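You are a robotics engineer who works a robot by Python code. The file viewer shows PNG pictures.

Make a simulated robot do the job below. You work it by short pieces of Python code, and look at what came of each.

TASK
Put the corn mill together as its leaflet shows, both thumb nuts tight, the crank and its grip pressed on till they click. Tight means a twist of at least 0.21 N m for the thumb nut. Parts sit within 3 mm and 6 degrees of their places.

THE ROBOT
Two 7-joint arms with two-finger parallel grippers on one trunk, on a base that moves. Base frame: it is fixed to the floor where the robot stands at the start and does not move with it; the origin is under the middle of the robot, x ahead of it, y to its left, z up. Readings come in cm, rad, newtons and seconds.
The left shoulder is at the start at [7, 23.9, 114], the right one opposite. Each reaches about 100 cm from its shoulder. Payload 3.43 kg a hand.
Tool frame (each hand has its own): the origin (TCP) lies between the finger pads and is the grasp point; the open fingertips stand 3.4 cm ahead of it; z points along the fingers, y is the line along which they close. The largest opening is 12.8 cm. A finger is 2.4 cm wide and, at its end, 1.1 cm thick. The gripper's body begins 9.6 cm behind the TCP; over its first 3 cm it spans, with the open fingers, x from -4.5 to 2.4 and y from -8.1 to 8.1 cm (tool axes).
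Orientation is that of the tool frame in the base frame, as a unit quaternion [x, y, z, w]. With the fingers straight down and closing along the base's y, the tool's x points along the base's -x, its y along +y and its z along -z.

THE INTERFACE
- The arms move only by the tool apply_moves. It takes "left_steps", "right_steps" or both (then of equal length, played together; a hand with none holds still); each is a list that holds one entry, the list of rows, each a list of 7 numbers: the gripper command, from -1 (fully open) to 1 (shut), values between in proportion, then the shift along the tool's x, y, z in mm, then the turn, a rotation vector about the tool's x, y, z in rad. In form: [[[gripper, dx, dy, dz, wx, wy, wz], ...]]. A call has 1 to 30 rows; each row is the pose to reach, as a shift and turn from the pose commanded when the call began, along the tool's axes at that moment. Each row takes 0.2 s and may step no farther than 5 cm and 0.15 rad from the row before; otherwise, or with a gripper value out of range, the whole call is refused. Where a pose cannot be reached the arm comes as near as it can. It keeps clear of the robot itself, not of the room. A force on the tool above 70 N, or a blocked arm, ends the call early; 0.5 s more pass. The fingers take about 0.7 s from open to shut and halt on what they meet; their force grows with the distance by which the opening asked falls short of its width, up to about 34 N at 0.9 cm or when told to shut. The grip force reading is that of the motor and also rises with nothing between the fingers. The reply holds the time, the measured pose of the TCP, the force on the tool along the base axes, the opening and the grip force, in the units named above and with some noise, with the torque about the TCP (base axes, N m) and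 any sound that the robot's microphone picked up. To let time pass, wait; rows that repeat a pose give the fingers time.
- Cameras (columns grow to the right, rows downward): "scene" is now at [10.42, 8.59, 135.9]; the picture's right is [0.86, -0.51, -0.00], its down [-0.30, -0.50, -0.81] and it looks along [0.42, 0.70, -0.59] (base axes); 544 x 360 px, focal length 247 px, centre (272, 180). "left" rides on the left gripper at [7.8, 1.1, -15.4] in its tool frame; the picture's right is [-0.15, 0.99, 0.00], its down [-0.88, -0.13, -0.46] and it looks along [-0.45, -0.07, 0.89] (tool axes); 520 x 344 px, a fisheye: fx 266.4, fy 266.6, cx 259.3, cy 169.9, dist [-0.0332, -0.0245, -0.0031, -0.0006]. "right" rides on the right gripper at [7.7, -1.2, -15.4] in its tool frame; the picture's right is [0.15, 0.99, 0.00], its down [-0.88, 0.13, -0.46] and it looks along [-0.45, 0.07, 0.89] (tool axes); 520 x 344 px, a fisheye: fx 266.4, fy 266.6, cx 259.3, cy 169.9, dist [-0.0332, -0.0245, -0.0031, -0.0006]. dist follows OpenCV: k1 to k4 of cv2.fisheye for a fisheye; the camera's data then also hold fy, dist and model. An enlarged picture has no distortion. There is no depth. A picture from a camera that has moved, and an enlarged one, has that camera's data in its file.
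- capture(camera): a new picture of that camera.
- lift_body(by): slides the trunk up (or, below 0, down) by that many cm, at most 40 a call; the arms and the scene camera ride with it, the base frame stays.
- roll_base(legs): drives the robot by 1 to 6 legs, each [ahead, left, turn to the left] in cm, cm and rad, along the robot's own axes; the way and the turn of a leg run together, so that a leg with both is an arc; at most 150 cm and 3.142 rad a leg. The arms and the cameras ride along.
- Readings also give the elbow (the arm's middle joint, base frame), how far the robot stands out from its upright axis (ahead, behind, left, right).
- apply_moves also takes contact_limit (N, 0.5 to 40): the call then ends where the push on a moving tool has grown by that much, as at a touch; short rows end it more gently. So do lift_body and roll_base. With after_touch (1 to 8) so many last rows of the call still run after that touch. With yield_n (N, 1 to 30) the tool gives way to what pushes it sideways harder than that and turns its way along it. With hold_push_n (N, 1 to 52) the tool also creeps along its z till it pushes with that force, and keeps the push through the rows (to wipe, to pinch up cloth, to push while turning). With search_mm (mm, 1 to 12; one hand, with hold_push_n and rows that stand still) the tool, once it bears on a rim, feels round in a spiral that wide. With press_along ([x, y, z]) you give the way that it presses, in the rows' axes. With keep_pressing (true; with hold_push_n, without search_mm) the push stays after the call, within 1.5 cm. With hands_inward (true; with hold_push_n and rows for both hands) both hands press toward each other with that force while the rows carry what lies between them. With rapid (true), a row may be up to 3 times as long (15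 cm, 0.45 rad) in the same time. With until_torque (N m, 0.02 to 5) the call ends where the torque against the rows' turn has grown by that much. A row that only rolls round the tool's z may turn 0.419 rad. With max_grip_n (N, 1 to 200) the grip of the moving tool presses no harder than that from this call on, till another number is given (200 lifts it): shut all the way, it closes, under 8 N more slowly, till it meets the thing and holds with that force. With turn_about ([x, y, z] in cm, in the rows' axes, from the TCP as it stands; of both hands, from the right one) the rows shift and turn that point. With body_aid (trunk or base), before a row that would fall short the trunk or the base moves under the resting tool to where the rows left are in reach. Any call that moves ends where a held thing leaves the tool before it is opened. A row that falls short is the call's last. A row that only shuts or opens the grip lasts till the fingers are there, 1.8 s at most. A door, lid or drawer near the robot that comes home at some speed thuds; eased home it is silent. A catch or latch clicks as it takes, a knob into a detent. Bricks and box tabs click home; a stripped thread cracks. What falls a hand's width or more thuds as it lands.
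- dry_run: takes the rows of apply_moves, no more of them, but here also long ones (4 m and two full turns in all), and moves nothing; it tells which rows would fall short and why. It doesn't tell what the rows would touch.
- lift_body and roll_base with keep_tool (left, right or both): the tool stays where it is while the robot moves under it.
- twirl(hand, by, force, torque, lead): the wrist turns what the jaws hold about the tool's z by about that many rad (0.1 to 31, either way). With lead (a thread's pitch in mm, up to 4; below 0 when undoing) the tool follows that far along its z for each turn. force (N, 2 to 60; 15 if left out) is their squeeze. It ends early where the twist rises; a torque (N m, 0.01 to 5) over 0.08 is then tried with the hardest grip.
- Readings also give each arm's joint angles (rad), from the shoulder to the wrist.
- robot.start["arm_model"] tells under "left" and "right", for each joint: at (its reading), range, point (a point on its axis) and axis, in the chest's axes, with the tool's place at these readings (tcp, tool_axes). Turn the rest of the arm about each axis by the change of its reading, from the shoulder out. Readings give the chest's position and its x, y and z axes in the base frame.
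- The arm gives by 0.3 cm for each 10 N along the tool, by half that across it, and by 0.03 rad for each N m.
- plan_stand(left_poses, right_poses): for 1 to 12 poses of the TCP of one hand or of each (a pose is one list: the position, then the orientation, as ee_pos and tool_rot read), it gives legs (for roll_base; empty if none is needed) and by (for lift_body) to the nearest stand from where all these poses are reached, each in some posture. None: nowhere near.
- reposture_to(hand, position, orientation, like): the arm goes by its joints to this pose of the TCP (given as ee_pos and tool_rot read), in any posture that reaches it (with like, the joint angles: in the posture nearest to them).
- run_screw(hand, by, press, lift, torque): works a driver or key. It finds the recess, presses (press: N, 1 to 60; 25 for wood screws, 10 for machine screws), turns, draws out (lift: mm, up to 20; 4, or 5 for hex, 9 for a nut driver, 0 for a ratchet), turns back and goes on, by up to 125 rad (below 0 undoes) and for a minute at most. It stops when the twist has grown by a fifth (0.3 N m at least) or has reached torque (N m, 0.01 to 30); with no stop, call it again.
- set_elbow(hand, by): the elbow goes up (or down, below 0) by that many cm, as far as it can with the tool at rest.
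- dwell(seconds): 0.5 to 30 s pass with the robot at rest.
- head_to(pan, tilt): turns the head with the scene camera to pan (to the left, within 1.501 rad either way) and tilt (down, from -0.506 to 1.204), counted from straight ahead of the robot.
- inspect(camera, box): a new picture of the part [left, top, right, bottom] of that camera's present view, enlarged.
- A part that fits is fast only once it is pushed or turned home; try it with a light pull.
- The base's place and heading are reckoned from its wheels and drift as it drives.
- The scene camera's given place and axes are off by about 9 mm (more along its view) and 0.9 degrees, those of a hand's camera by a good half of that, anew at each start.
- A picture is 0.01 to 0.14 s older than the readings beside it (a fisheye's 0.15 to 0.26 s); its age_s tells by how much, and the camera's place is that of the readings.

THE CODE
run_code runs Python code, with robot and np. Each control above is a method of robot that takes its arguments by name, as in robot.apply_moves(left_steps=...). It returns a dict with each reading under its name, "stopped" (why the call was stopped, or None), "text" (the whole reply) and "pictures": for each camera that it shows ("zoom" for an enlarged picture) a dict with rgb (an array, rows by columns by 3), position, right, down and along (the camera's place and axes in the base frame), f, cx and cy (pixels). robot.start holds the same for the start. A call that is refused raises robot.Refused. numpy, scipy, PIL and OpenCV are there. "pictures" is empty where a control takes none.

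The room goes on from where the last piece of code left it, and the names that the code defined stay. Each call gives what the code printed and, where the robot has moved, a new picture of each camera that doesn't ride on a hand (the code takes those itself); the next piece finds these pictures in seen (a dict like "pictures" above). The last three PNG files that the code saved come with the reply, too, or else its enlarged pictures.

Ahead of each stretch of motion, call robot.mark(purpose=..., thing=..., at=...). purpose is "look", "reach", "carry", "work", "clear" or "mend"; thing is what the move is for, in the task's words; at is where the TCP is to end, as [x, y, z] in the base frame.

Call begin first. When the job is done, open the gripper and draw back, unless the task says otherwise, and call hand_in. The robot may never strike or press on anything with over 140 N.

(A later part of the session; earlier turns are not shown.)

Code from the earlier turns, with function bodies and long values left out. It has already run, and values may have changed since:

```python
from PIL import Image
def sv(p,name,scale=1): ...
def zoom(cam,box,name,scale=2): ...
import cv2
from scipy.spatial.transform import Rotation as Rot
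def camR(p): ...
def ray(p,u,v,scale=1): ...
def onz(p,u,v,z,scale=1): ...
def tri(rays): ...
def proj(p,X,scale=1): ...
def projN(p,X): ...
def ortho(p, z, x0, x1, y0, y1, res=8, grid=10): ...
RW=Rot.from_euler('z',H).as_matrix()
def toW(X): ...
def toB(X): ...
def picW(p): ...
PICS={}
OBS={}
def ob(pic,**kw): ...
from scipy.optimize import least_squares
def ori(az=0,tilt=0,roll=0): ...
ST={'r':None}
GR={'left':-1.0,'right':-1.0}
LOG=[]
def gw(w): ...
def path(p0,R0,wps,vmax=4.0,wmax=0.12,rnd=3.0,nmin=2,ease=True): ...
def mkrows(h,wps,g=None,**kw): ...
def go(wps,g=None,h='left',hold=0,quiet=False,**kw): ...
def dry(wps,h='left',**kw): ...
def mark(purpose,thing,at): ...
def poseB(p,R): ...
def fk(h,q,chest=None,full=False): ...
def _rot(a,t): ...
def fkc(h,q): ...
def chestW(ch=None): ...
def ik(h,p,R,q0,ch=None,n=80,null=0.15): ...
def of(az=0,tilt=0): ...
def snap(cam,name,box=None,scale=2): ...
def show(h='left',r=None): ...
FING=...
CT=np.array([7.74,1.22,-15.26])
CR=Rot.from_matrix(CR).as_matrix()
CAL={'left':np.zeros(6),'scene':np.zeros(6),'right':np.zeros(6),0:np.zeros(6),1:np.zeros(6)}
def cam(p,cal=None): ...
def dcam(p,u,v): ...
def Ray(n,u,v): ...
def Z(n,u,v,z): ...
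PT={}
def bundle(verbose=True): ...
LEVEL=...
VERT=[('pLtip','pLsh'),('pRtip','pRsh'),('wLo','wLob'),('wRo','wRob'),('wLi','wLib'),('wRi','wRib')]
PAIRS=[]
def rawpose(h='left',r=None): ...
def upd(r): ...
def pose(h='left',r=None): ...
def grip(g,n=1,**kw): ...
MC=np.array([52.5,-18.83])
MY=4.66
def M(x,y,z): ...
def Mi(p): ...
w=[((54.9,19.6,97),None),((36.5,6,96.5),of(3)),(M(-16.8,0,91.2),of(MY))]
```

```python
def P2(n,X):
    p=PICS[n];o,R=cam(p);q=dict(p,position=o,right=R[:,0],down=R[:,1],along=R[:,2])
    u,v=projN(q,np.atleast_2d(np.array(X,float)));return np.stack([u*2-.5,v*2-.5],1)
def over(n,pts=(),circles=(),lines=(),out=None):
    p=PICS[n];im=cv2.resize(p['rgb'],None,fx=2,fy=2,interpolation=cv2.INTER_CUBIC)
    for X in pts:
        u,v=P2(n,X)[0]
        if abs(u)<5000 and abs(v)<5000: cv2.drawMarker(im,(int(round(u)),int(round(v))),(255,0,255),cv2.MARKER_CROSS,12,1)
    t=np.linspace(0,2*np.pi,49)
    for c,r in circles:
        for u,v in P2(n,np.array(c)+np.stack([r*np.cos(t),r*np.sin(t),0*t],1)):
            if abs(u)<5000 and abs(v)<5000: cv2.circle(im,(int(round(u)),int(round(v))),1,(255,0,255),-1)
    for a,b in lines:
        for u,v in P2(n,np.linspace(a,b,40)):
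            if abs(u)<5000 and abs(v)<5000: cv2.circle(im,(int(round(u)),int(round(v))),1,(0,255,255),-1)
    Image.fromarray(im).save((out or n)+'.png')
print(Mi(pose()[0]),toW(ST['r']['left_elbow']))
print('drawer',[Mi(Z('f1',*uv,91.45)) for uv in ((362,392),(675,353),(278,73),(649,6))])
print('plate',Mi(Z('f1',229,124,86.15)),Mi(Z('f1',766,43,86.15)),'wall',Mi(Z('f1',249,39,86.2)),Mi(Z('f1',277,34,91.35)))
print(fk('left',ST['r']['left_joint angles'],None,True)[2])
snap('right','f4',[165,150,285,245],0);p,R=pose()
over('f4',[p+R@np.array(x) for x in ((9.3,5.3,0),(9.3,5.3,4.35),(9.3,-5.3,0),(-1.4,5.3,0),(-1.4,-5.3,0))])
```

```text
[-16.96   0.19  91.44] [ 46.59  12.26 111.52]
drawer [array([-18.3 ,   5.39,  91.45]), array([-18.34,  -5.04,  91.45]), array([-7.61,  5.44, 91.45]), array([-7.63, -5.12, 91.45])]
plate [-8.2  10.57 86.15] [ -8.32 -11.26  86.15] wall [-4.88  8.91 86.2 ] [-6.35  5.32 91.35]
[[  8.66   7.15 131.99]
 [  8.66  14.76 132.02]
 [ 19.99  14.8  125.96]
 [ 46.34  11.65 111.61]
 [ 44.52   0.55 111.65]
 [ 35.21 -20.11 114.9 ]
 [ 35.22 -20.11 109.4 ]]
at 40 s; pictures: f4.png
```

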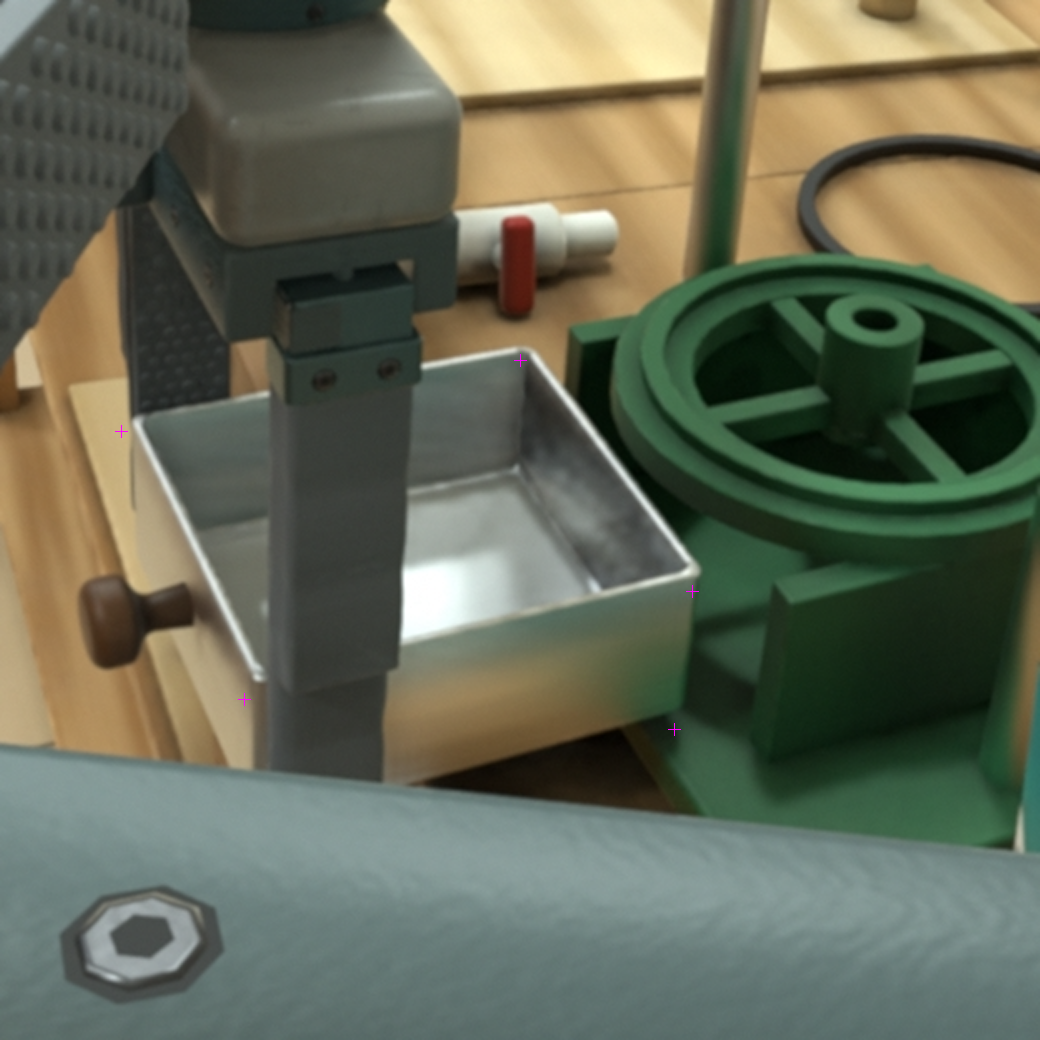

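```python
print('right hub',P2('f4',PT['hub']),(876,319),'wRi',P2('f4',PT['wRi']),(775,580),'wLo',P2('f4',PT['wLo']),(570,325))
print('scene',P2('f2',PT['pLtip']),(367,24),P2('f2',PT['pRtip']),(806,67),P2('f2',PT['plFL']),(275,429))
for i in range(3):
    q=snap('left','t',None,0);print(q['position'],q['along'].round(4).tolist(),q['age_s'])
for n in ('d6','f4','c1','d5','e8','f2'): print(n,PICS[n]['position'],PICS[n]['along'].round(4).tolist())
for l in LOG: print(l['time_s'],l['robot x, y, heading'],l['chest position'],l['chest axes'][0],l['chest axes'][2],l['right_ee_pos'])
snap('left','f5',[100,0,180,75]);snap('left','f6',[310,0,395,60]);
```

```text
right hub [[873.46 324.81]] (876, 319) wRi [[771.6  587.33]] (775, 580) wLo [[567.05 332.03]] (570, 325)
scene [[367.49  23.94]] (367, 24) [[805.85  66.04]] (806, 67) [[274.85 424.94]] (275, 429)
[ 43.38 -20.65 106.71] [-0.4537, 0.0328, -0.8905] 0.225
[ 43.38 -20.65 106.71] [-0.4537, 0.0328, -0.8905] 0.225
[ 43.38 -20.65 106.71] [-0.4537, 0.0328, -0.8905] 0.225
d6 [ 27.11 -61.21 124.07] [0.434, 0.7524, -0.4956]
f4 [ 27.22 -61.19 124.09] [0.4339, 0.7526, -0.4951]
c1 [ 16.36  -6.39 152.97] [0.7336, 0.149, -0.663]
d5 [ 16.18  -6.88 153.18] [0.7345, 0.1507, -0.6617]
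e8 [ 16.27  -6.99 152.92] [0.734, 0.1511, -0.6621]
f2 [ 16.26  -7.26 152.92] [0.7341, 0.1524, -0.6617]
7.1 [12.25, 10.19, 0.922] [12.07, 11.05, 113.82] [0.5999, 0.8001, -0.0028] [0.0006, 0.0031, 1.0] [32.17, 40.73, 119.75]
9.9 [12.25, 10.2, 0.922] [12.22, 11.05, 132.07] [0.5999, 0.8001, -0.0031] [0.0007, 0.0033, 1.0] [32.16, 40.79, 137.73]
11.9 [20.3, 6.19, 0.925] [20.27, 6.84, 131.99] [0.6001, 0.7999, -0.0026] [-0.001, 0.004, 1.0] [40.19, 36.62, 137.72]
17.0 [20.31, 6.18, 0.925] [20.46, 6.45, 131.97] [0.6004, 0.7997, -0.0013] [0.0012, 0.0007, 1.0] [71.58, 8.86, 115.57]
29.7 [20.31, 6.18, 0.925] [20.4, 6.56, 132.2] [0.6004, 0.7997, -0.0014] [0.0008, 0.0011, 1.0] [71.55, 8.91, 115.6]
32.7 [20.31, 6.18, 0.925] [20.54, 6.44, 131.96] [0.6004, 0.7997, -0.0021] [0.0017, 0.0013, 1.0] [71.62, 8.87, 115.57]
32.7 [20.31, 6.18, 0.925] [20.54, 6.44, 131.96] [0.6004, 0.7997, -0.0021] [0.0017, 0.0013, 1.0] [71.62, 8.87, 115.57]
35.0 [20.31, 6.18, 0.925] [20.55, 6.44, 131.94] [0.6004, 0.7997, -0.002] [0.0018, 0.0012, 1.0] [71.62, 8.86, 115.57]
36.1 [20.31, 6.18, 0.925] [20.55, 6.44, 131.94] [0.6004, 0.7997, -0.002] [0.0018, 0.0012, 1.0] [71.63, 8.86, 115.57]
40.4 [20.31, 6.18, 0.925] [20.66, 6.35, 131.88] [0.6004, 0.7997, -0.002] [0.0032, 0.0001, 1.0] [71.66, 8.9, 115.61]
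at 40 s; pictures: f5.png, f6.png
```

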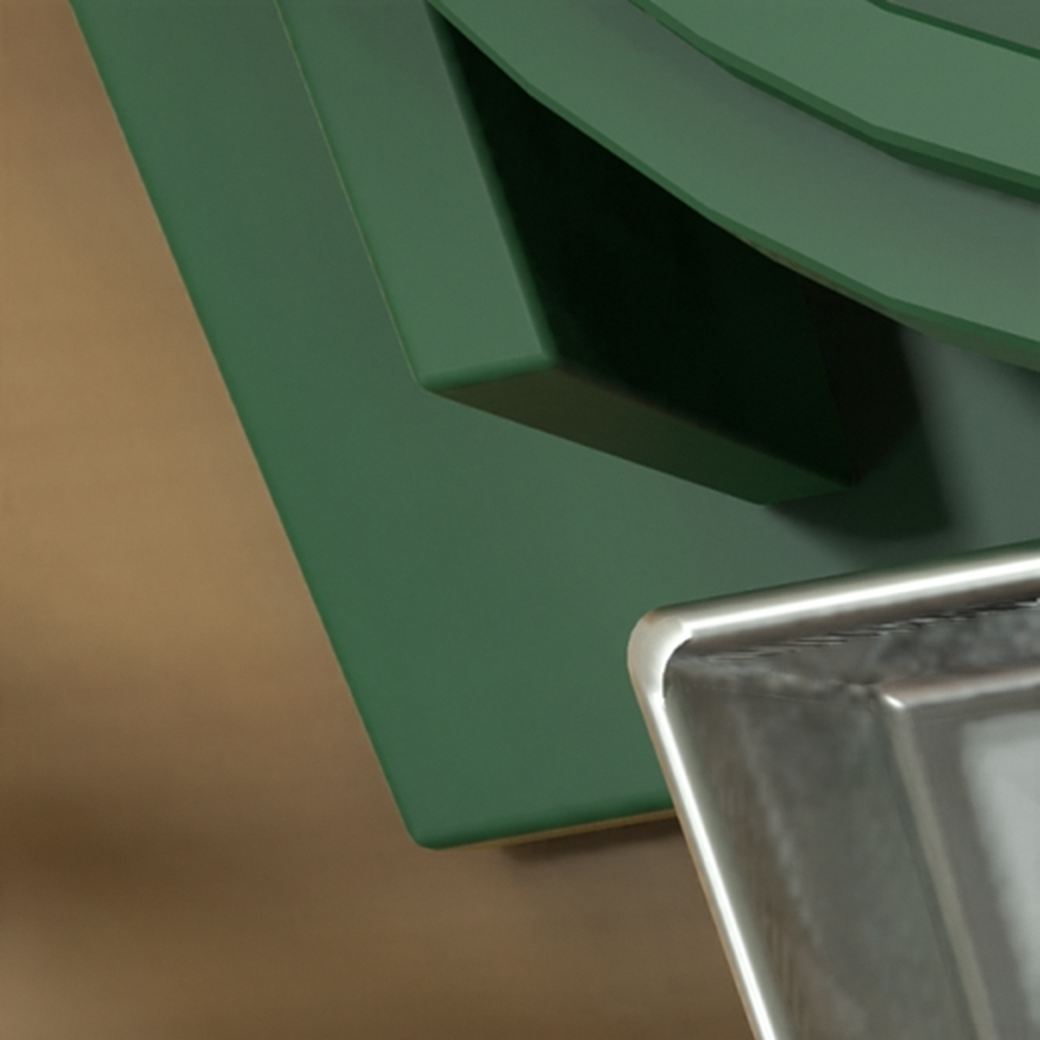

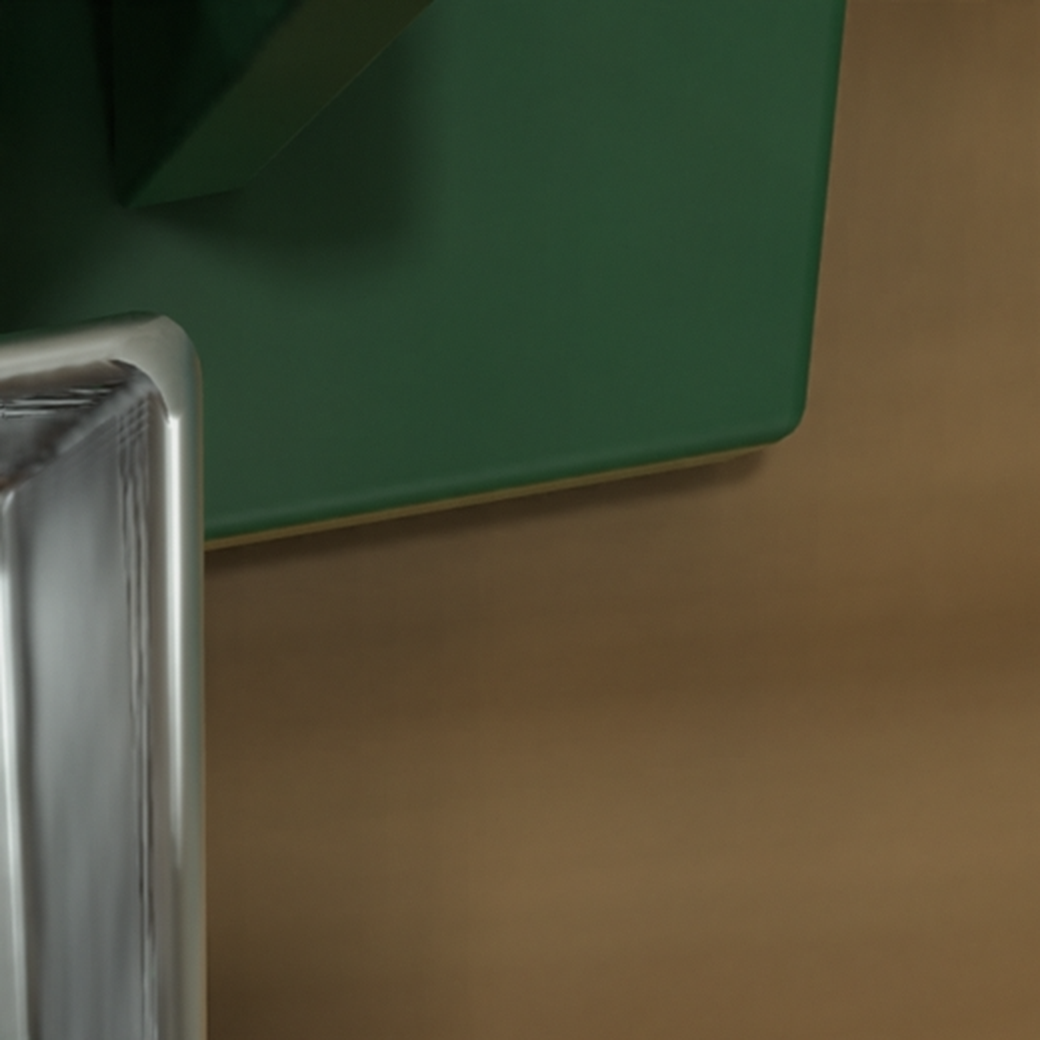

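```python
for n,k,uv in (('f5','wLi',(555,360)),('f5','wLo',(421,388)),('f5','wLib',(860,484)),('f5','wLob',(762,504)),('f5','plFL',(415,850)),('f6','wRib',(124,208)),('f6','wRob',(243,188)),('f6','plFR',(800,437))):
    z=PT[k][2] if PT[k][2]>90 else (86.2 if k[0]=='w' else 86.12)
    print(k,Mi(Z(n,*uv,z)),Mi(PT[k]));OBS[k][n]=uv
print(Mi(Z('f5',615,615,91.4)),Mi(Z('f6',203,303,91.4)))
```

```text
wLi [-6.08  5.36 91.33] [-5.76  5.63 91.33]
wLo [-6.08  6.3  91.32] [-5.73  6.55 91.32]
wLib [-6.07  5.3  86.2 ] [-5.77  5.6  86.37]
wLob [-6.08  6.23 86.2 ] [-5.71  6.54 86.2 ]
plFL [-8.27 10.67 86.12] [-7.91 10.93 86.09]
wRib [-6.09 -6.01 86.2 ] [-5.76 -5.63 86.39]
wRob [-6.1  -6.91 86.2 ] [-5.74 -6.56 86.4 ]
plFR [ -8.33 -11.29  86.12] [ -7.86 -10.95  86.09]
[-7.5   5.51 91.4 ] [-7.55 -5.2  91.4 ]
at 40 s; pictures: none, as the robot has not moved
```

```python
upd(robot.set_elbow(hand='left',by=14));show();print(toW(ST['r']['left_elbow']),Mi(pose()[0]))
snap('left','g1',[100,0,180,75]);snap('left','g2',[310,0,395,60]);
```

```text
t 41.8 p [ 35.64 -20.07  91.31] az/tilt/side 4.37 -0.00 -0.11 F [ 0.3  0.6 -1.9] T [-0.    0.07 -0.02] w 10.76 gf 20.3 
   q [1.454, -0.089, -1.976, 2.014, -1.859, 1.269, 2.248] stopped None []
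[ 50.87   8.32 125.83] [-16.91   0.13  91.31]
at 42 s; pictures: scene, g1.png, g2.png
```

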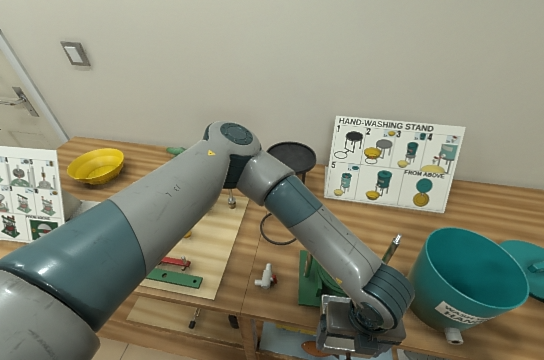

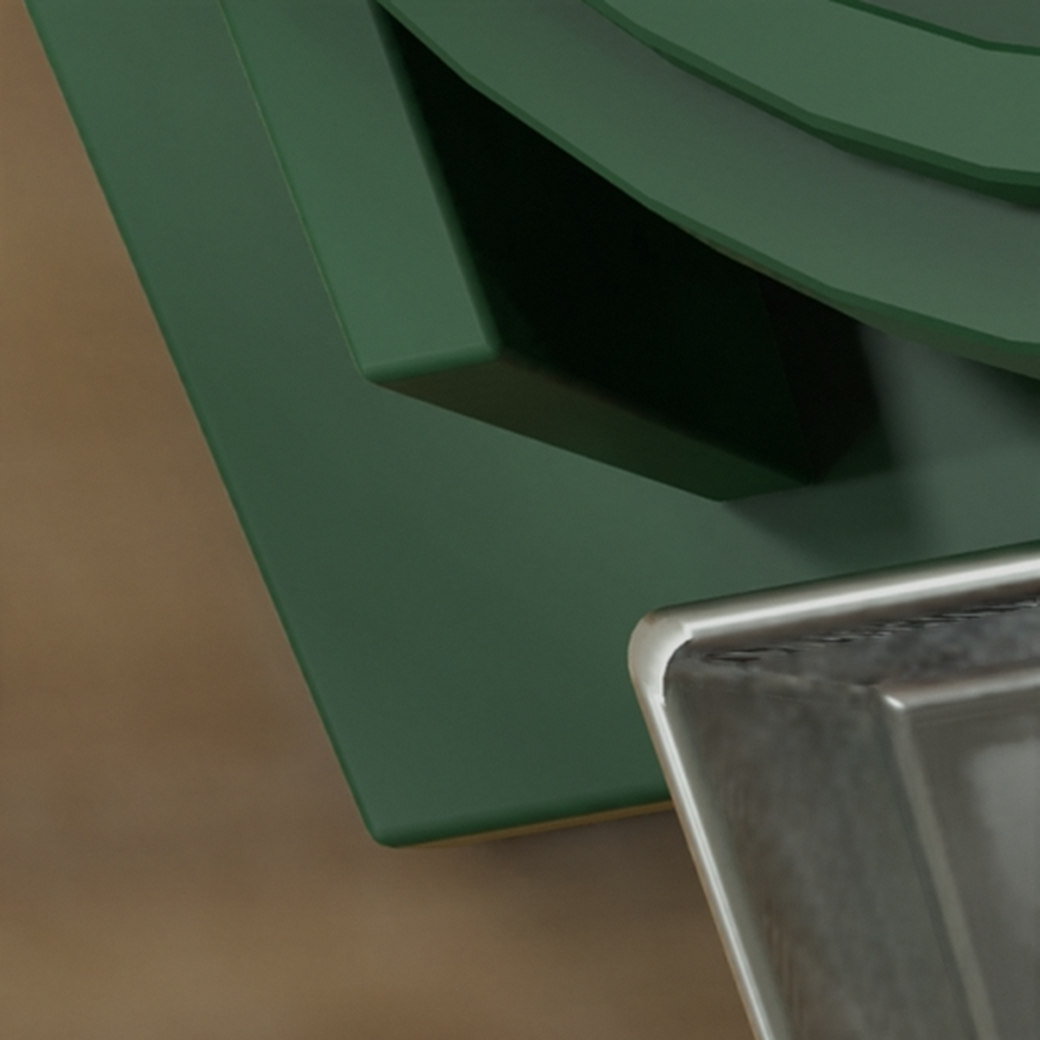

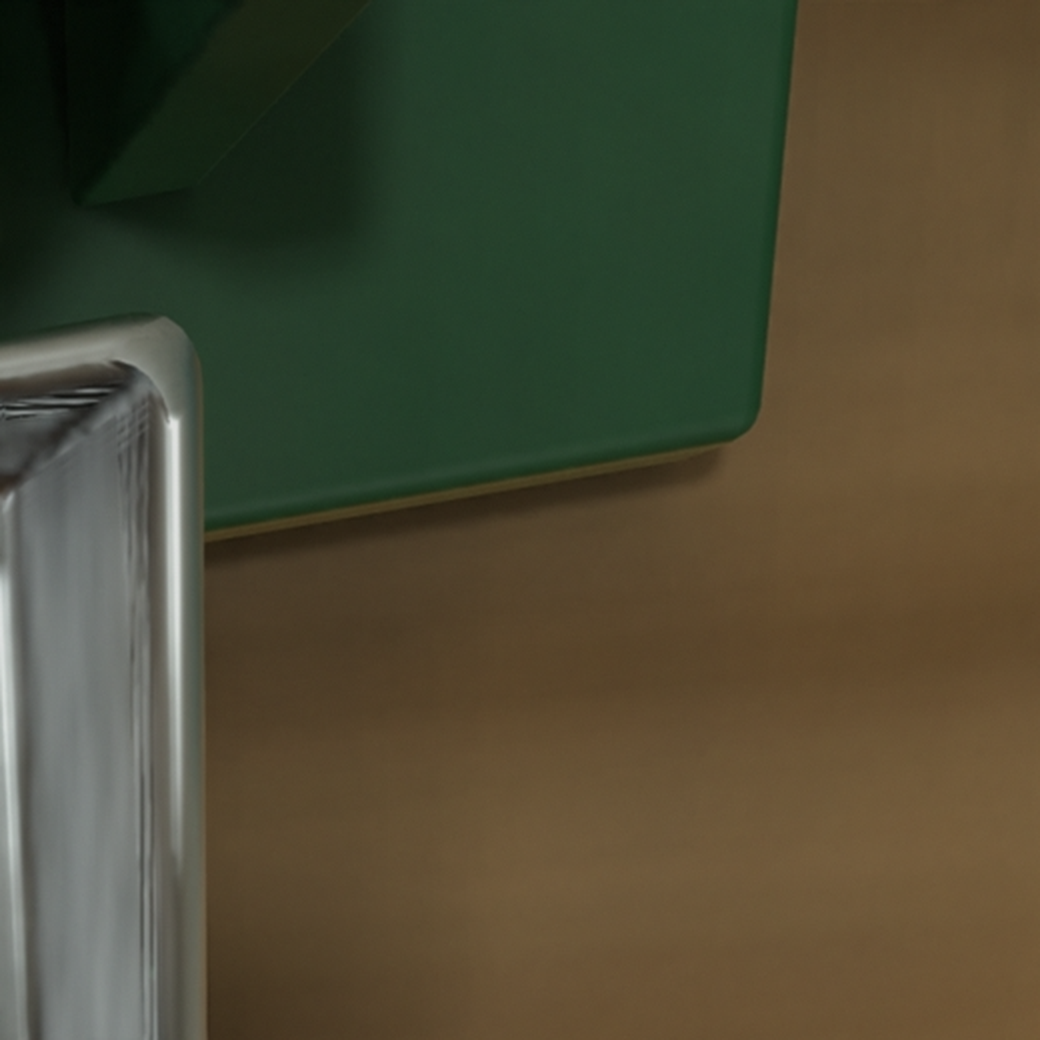

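```python
for n,k,uv in (('g1','wLi',(499,354)),('g1','wLo',(365,382)),('g1','wLib',(818,481)),('g1','wLob',(719,501)),('g1','plFL',(374,848)),('g2','wRib',(75,205)),('g2','wRob',(195,186)),('g2','plFR',(754,436))):
    z=PT[k][2] if PT[k][2]>90 else (86.2 if k[0]=='w' else 86.12)
    print(k,Mi(Z(n,*uv,z)),Mi(PT[k]));OBS[k][n]=uv
print(Mi(Z('g1',615,615,91.3)),Mi(Z('g2',203,303,91.3)))
upd(ST['r']);show()
```

```text
wLi [-5.99  5.59 91.33] [-5.76  5.63 91.33]
wLo [-6.    6.52 91.32] [-5.73  6.55 91.32]
wLib [-5.98  5.56 86.2 ] [-5.77  5.6  86.37]
wLob [-6.    6.49 86.2 ] [-5.71  6.54 86.2 ]
plFL [-8.18 10.9  86.12] [-7.91 10.93 86.09]
wRib [-5.99 -5.67 86.2 ] [-5.76 -5.63 86.39]
wRob [-6.01 -6.57 86.2 ] [-5.74 -6.56 86.4 ]
plFR [ -8.22 -10.93  86.12] [ -7.86 -10.95  86.09]
[-7.47  5.43 91.3 ] [-7.51 -5.24 91.3 ]
t 41.8 p [ 35.64 -20.07  91.31] az/tilt/side 4.37 -0.00 -0.11 F [ 0.3  0.6 -1.9] T [-0.    0.07 -0.02] w 10.76 gf 20.3 
   q [1.454, -0.089, -1.976, 2.014, -1.859, 1.269, 2.248] stopped None []
at 42 s; pictures: none, as the robot has not moved
```

```python
go([(M(-16.5,-0.02,90.85),of(4.6)),(M(-13,-0.02,90.85),None),(M(-7.8,-0.02,90.7),None)],vmax=0.6,rnd=0.2,contact_limit=3)
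print(Mi(pose()[0]),toW(ST['r']['left_elbow']))
snap('left','g3');snap('right','g4',[185,130,325,245]);
```

```text
t 46.3 p [ 44.8  -19.36  90.75] az/tilt/side 4.70 0.03 0.06 F [ 0.4 -1.2 -1.2] T [-0.02  0.04 -0.05] w 10.76 gf 20.1 
   q [1.473, -0.012, -1.962, 1.826, -1.777, 1.22, 1.976] stopped None ["left joints allow a turn about the tool's z of: [4.887, -1.047]"]
[-7.72  0.09 90.75] [ 51.43  11.78 126.58]
at 46 s; pictures: scene, g3.png, g4.png
```

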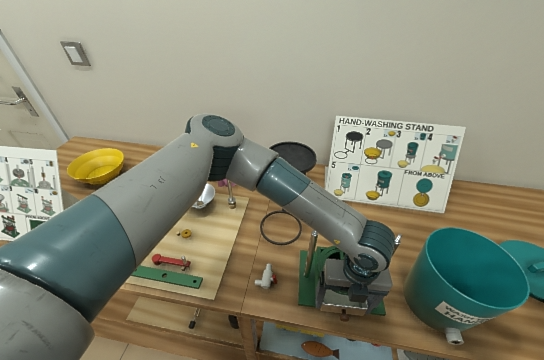

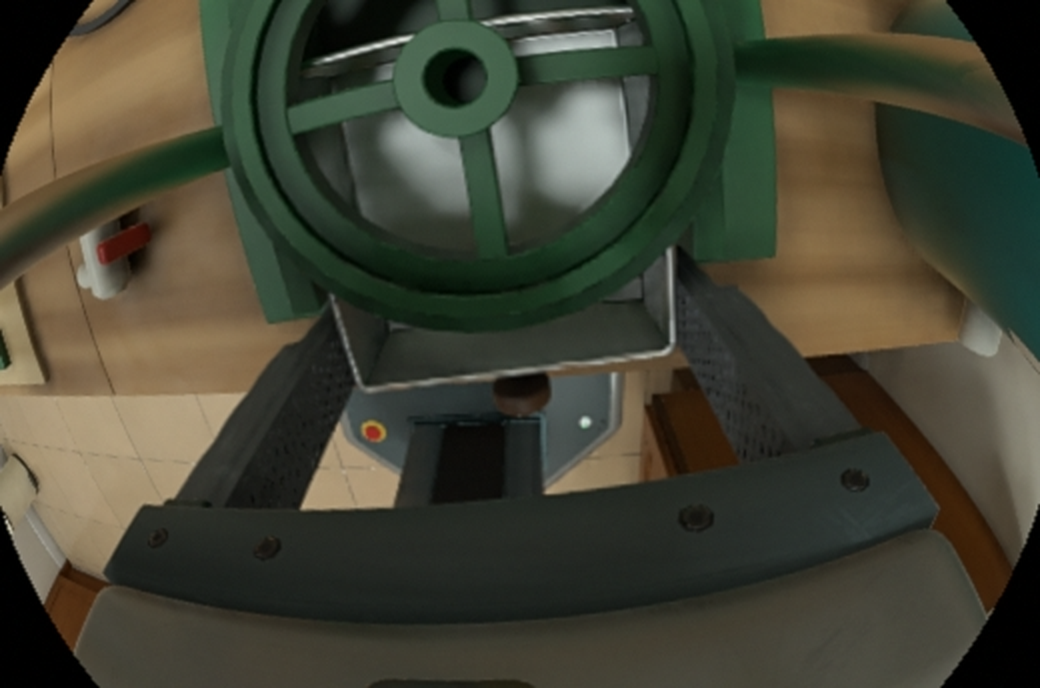

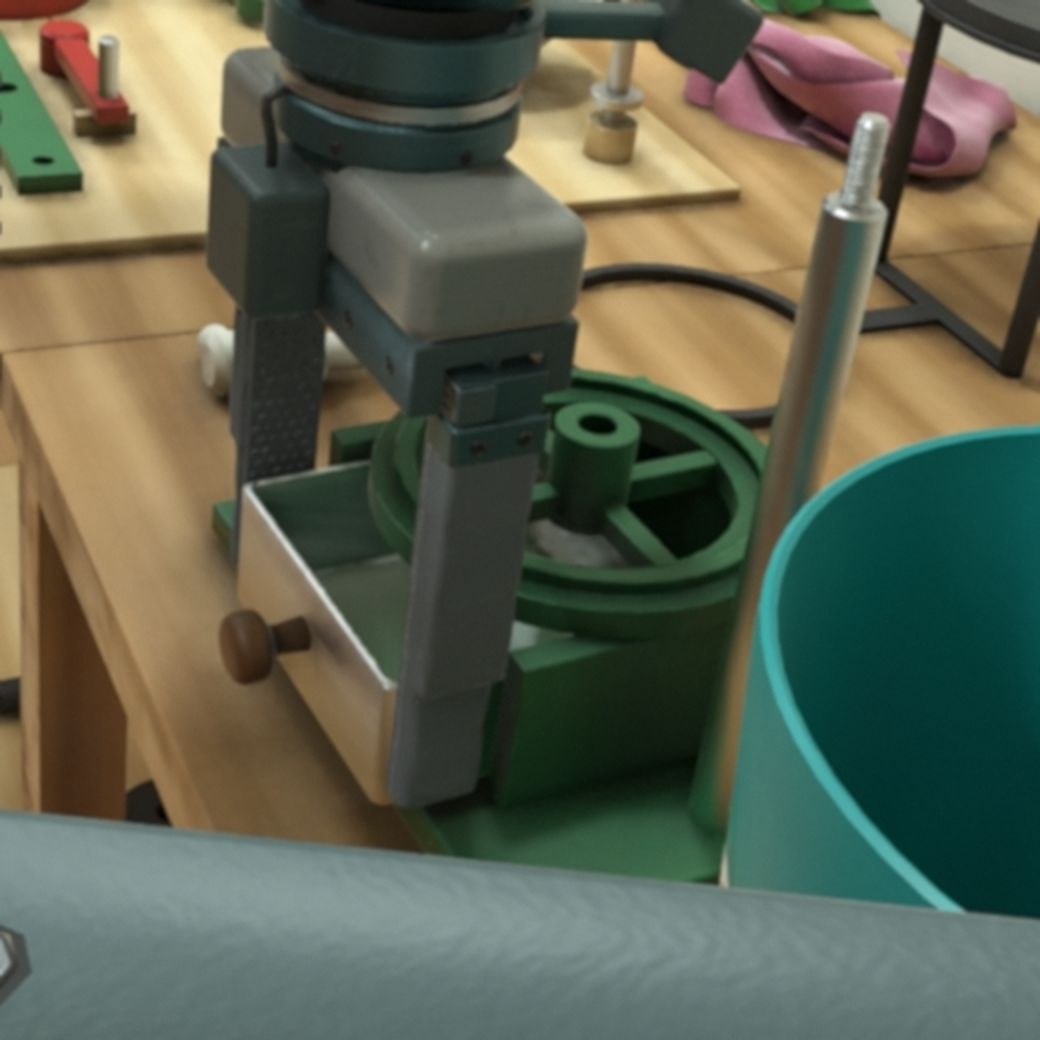

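```python
snap('left','g5',[110,0,370,170],0)
go([(M(-7.75,0.05,90.55),None)],nmin=1,ease=False,quiet=True)
mark('reach','drawer knob',M(-13.4,0,90.6))
grip(gw(12.0))
go([(M(-13.4,0,90.7),None)],vmax=2.5,quiet=True)
grip(gw(0.5))
mark('work','drawer',M(-8.7,0,90.7))
go([(M(-8.3,0,90.7),of(4.6))],vmax=0.3,ease=False,contact_limit=4)
print(Mi(pose()[0]))
snap('left','g6');snap('right','g7',[185,130,325,245]);
```

```text
t 47.3 p [ 44.75 -19.47  90.49] az/tilt/side 4.88 0.12 -0.02 F [ 0.18 -0.24 -0.1 ] T [-0.03  0.02  0.  ] w 11.97 gf 0.1 
   q [1.47, -0.012, -1.965, 1.822, -1.782, 1.218, 1.977] stopped None ["left joints allow a turn about the tool's z of: [4.887, -1.047]"]
t 52.4 p [ 39.18 -19.89  90.79] az/tilt/side 4.95 0.01 0.12 F [-0.16  0.38  0.2 ] T [-0.02  0.02 -0.02] w 0.75 gf 0.1 
   q [1.461, -0.056, -1.976, 1.941, -1.831, 1.244, 2.147] stopped None ["left joints allow a turn about the tool's z of: [5.236, -0.873]"]
t 56.3 p [ 43.49 -19.55  90.77] az/tilt/side 4.43 -0.06 -0.33 F [-0.84  0.12  0.  ] T [-0.03 -0.01 -0.03] w 0.52 gf 0.0 
   q [1.466, -0.017, -1.96, 1.855, -1.794, 1.225, 2.007] stopped stopped in row 17 (left hand): the force on the tool changed by as much as was asked; the commanded pose now lies on the row's line, as far along as the tool got ["left joints allow a turn about the tool's z of: [5.061, -1.047]", "stopped in row 17 (left hand): the force on the tool changed by as much as was asked; the commanded pose now lies on the row's line, as far along as the tool got"]
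[-9.04  0.01 90.77]
at 56 s; pictures: scene, g6.png, g7.png
```

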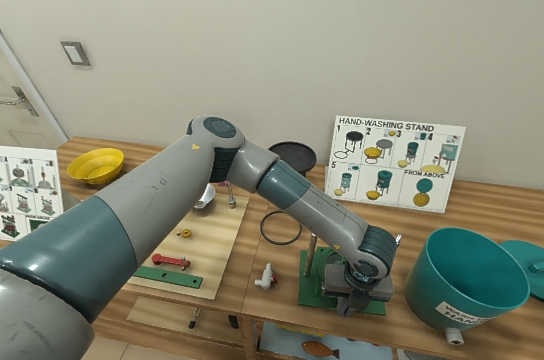

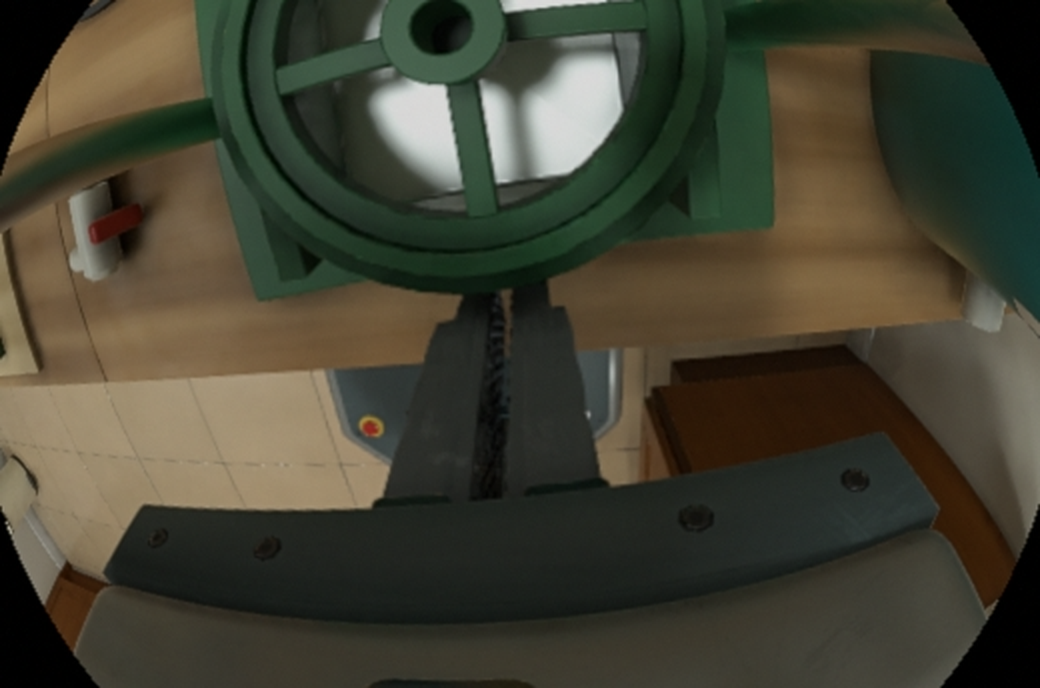

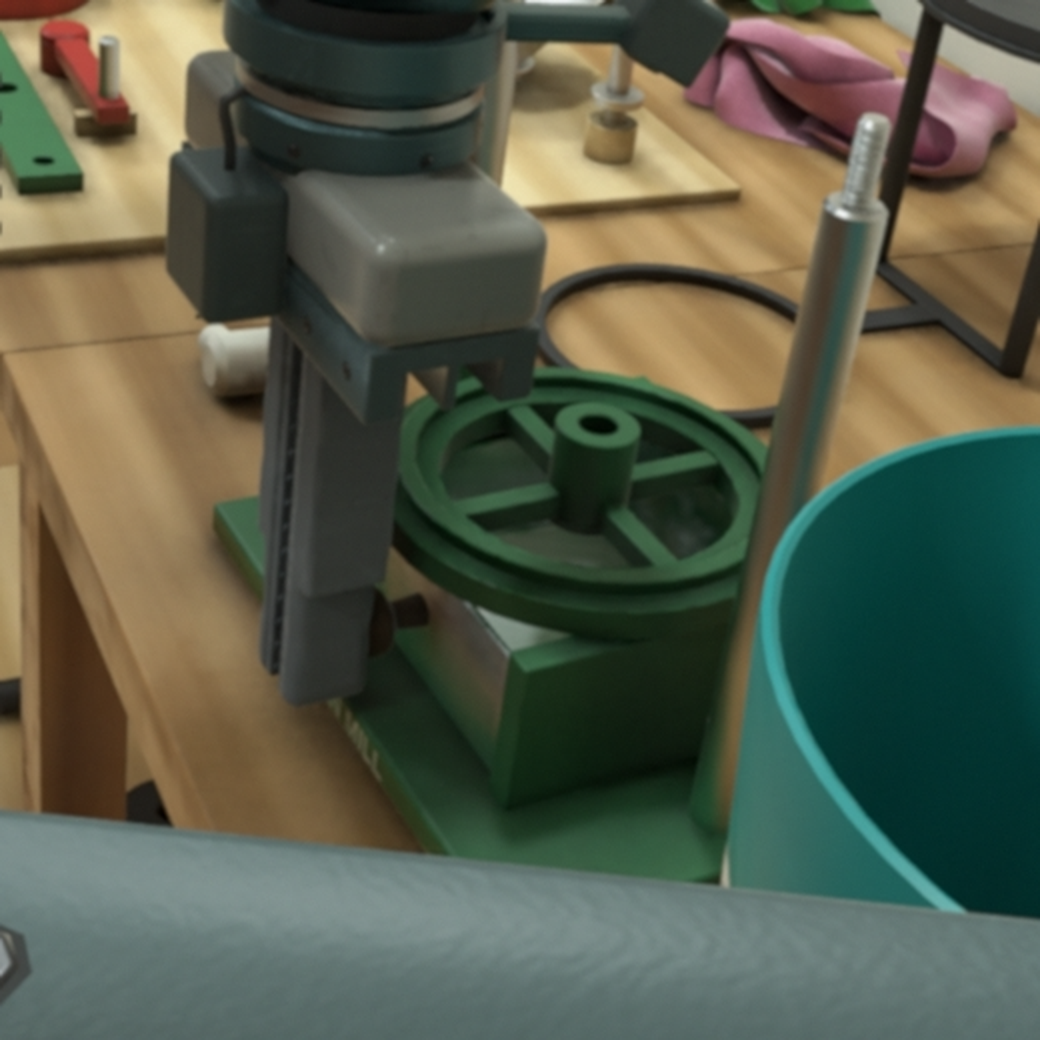

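```python
snap('scene','h1',[22,212,68,250]);sv(PICS['g5'],'g5.png',2)
snap('right','h2',[222,195,270,243])
print('knob',Z('e4',692,989,88.0),Z('e4',692,975,88.0),Z('e4',641,950,88),Z('e4',743,945,88))
print('backwall',Mi(Z('e5',667,343,91.33)),Mi(Z('e5',656,386,91.33)),Mi(Z('e5',611,355,91.33)),Mi(Z('e5',444,943,91.33)),Mi(Z('e5',165,337,86.12)),Mi(Z('e5',70,982,86.12)))
print(Mi(Z('c1',341,185,91.33)),Mi(Z('c1',341,200,91.33)))
```

```text
knob [50.82 19.86 88.  ] [51.13 19.82 88.  ] [51.85 20.84 88.  ] [51.65 18.62 88.  ]
backwall [ 6.29  5.6  91.33] [ 5.55  5.57 91.33] [ 6.31  6.56 91.33] [-5.73  6.6  91.33] [ 7.89 10.88 86.12] [-7.92 10.88 86.12]
[ 6.31  5.58 91.33] [ 5.64  5.6  91.33]
at 56 s; pictures: h1.png, g5.png, h2.png
```

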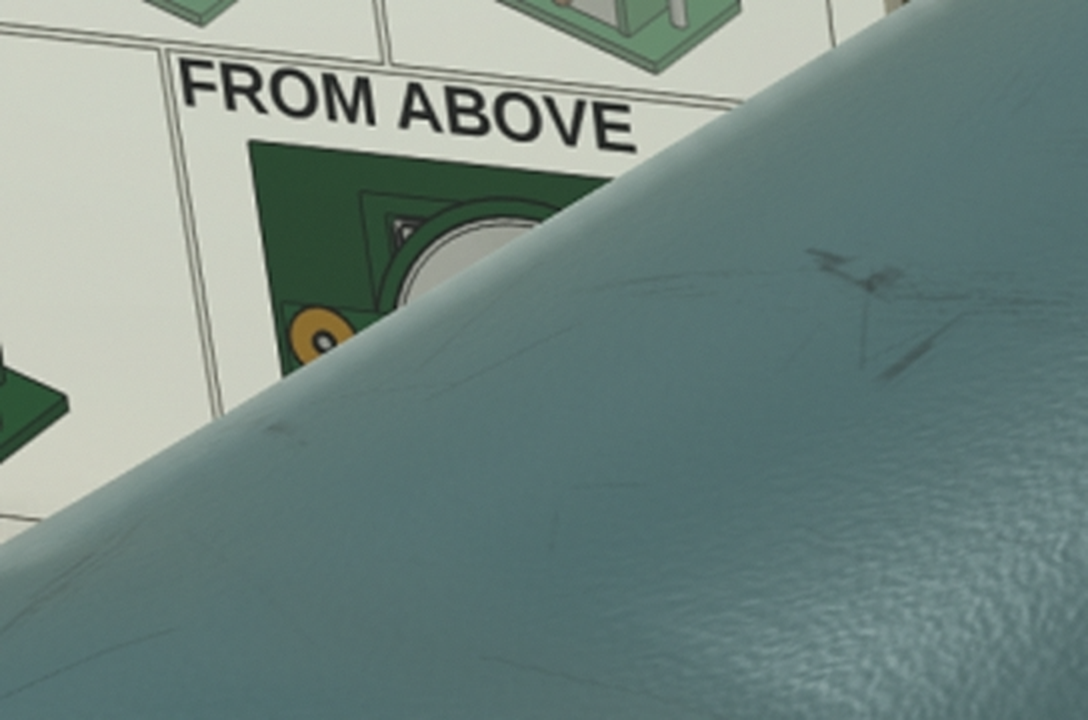

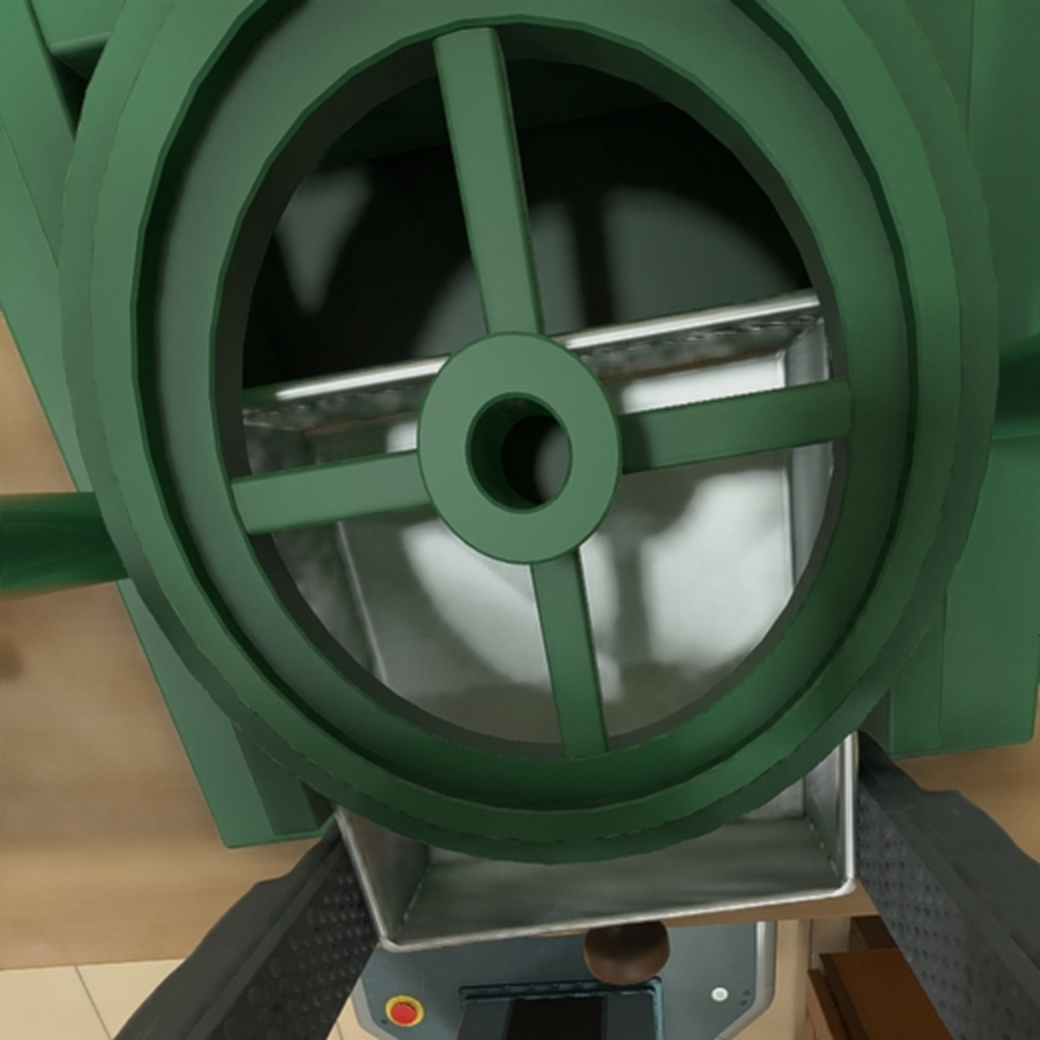

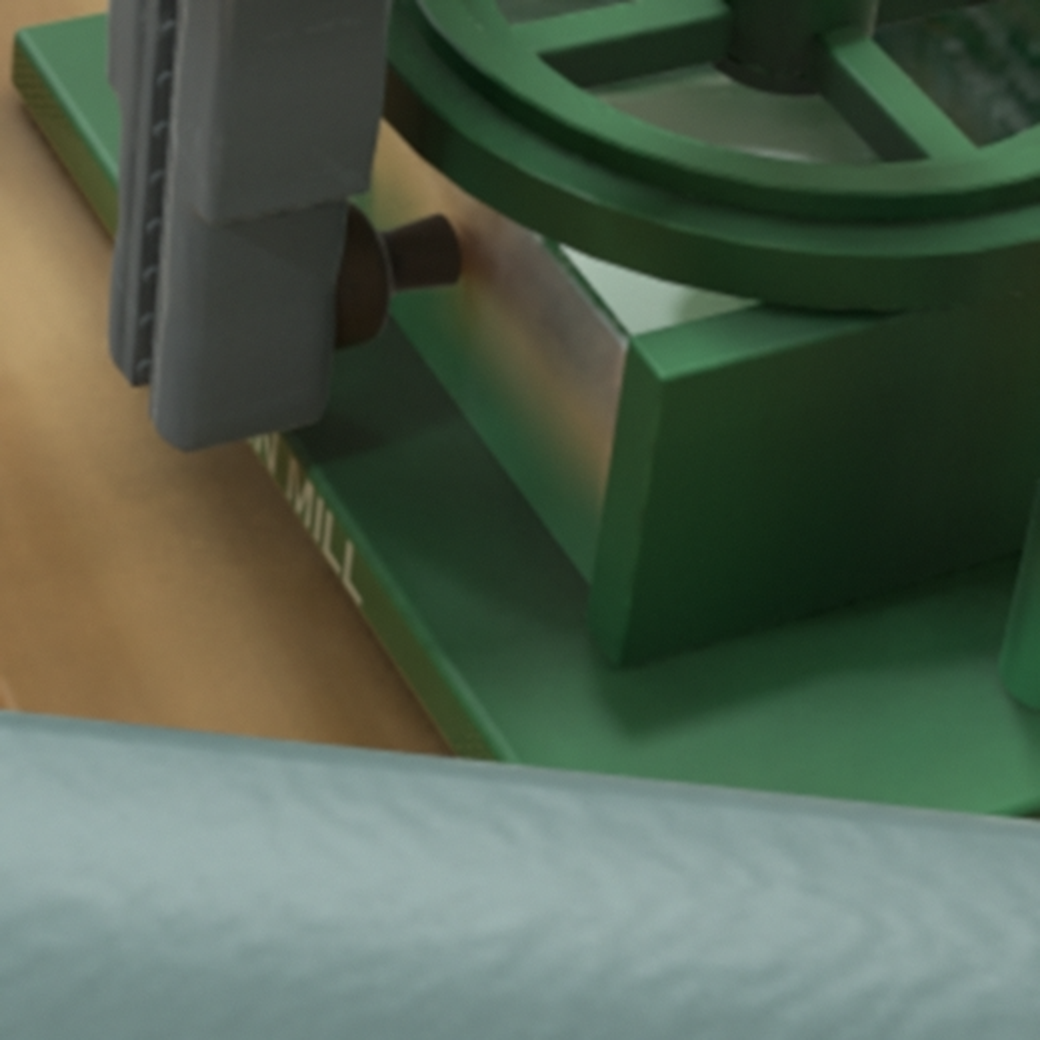

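```python
def vline(n,u,v,xy):
    o,d=Ray(n,u,v);t=np.dot(np.array(xy[:2])-o[:2],d[:2])/np.dot(d[:2],d[:2]);return o+t*d
print('sptop',vline('c2',599,62,PT['spcol']))
a,b,c,d=[Z('g5',*uv,94.37) for uv in ((468,450),(572,455),(418,450),(621,450))];print('hole',np.linalg.norm(a-b),'hub',np.linalg.norm(c-d),Mi((a+b)/2))
ob('g5',hub=(520,455),plFL=(226,848),plFR=(1033,738))
w=[(M(-10.2,0,92),of(4.6),gw(0.5)),(M(-10.2,0,116),None,gw(5)),((72.87,18.57,113.5),of(0),gw(5))]
dry(w)
mark('reach','spindle',(72.87,18.57,104))
go(w,rnd=6,hold=1);print(toW(ST['r']['left_elbow']))
snap('left','i0');snap('left','i1',[200,70,300,170]);snap('right','i2',[245,50,305,145]);
```

```text
sptop [ 72.84  18.62 104.9 ]
hole 1.3090634794805553 hub 2.556005331979731 [-0.   -0.07 94.37]
21 rows: every row is in reach
t 61.1 p [ 72.51  18.45 113.57] az/tilt/side -0.09 0.08 0.24 F [-0.18  0.24 -0.2 ] T [-0.01 -0.03  0.  ] w 5.05 gf 0.1 
   q [1.707, 0.644, -1.667, 1.368, -1.466, 1.58, 0.717] stopped None ["left joints allow a turn about the tool's z of: [3.665, -2.269]"]
[ 44.88  38.38 136.6 ]
at 61 s; pictures: scene, i0.png, i1.png, i2.png
```

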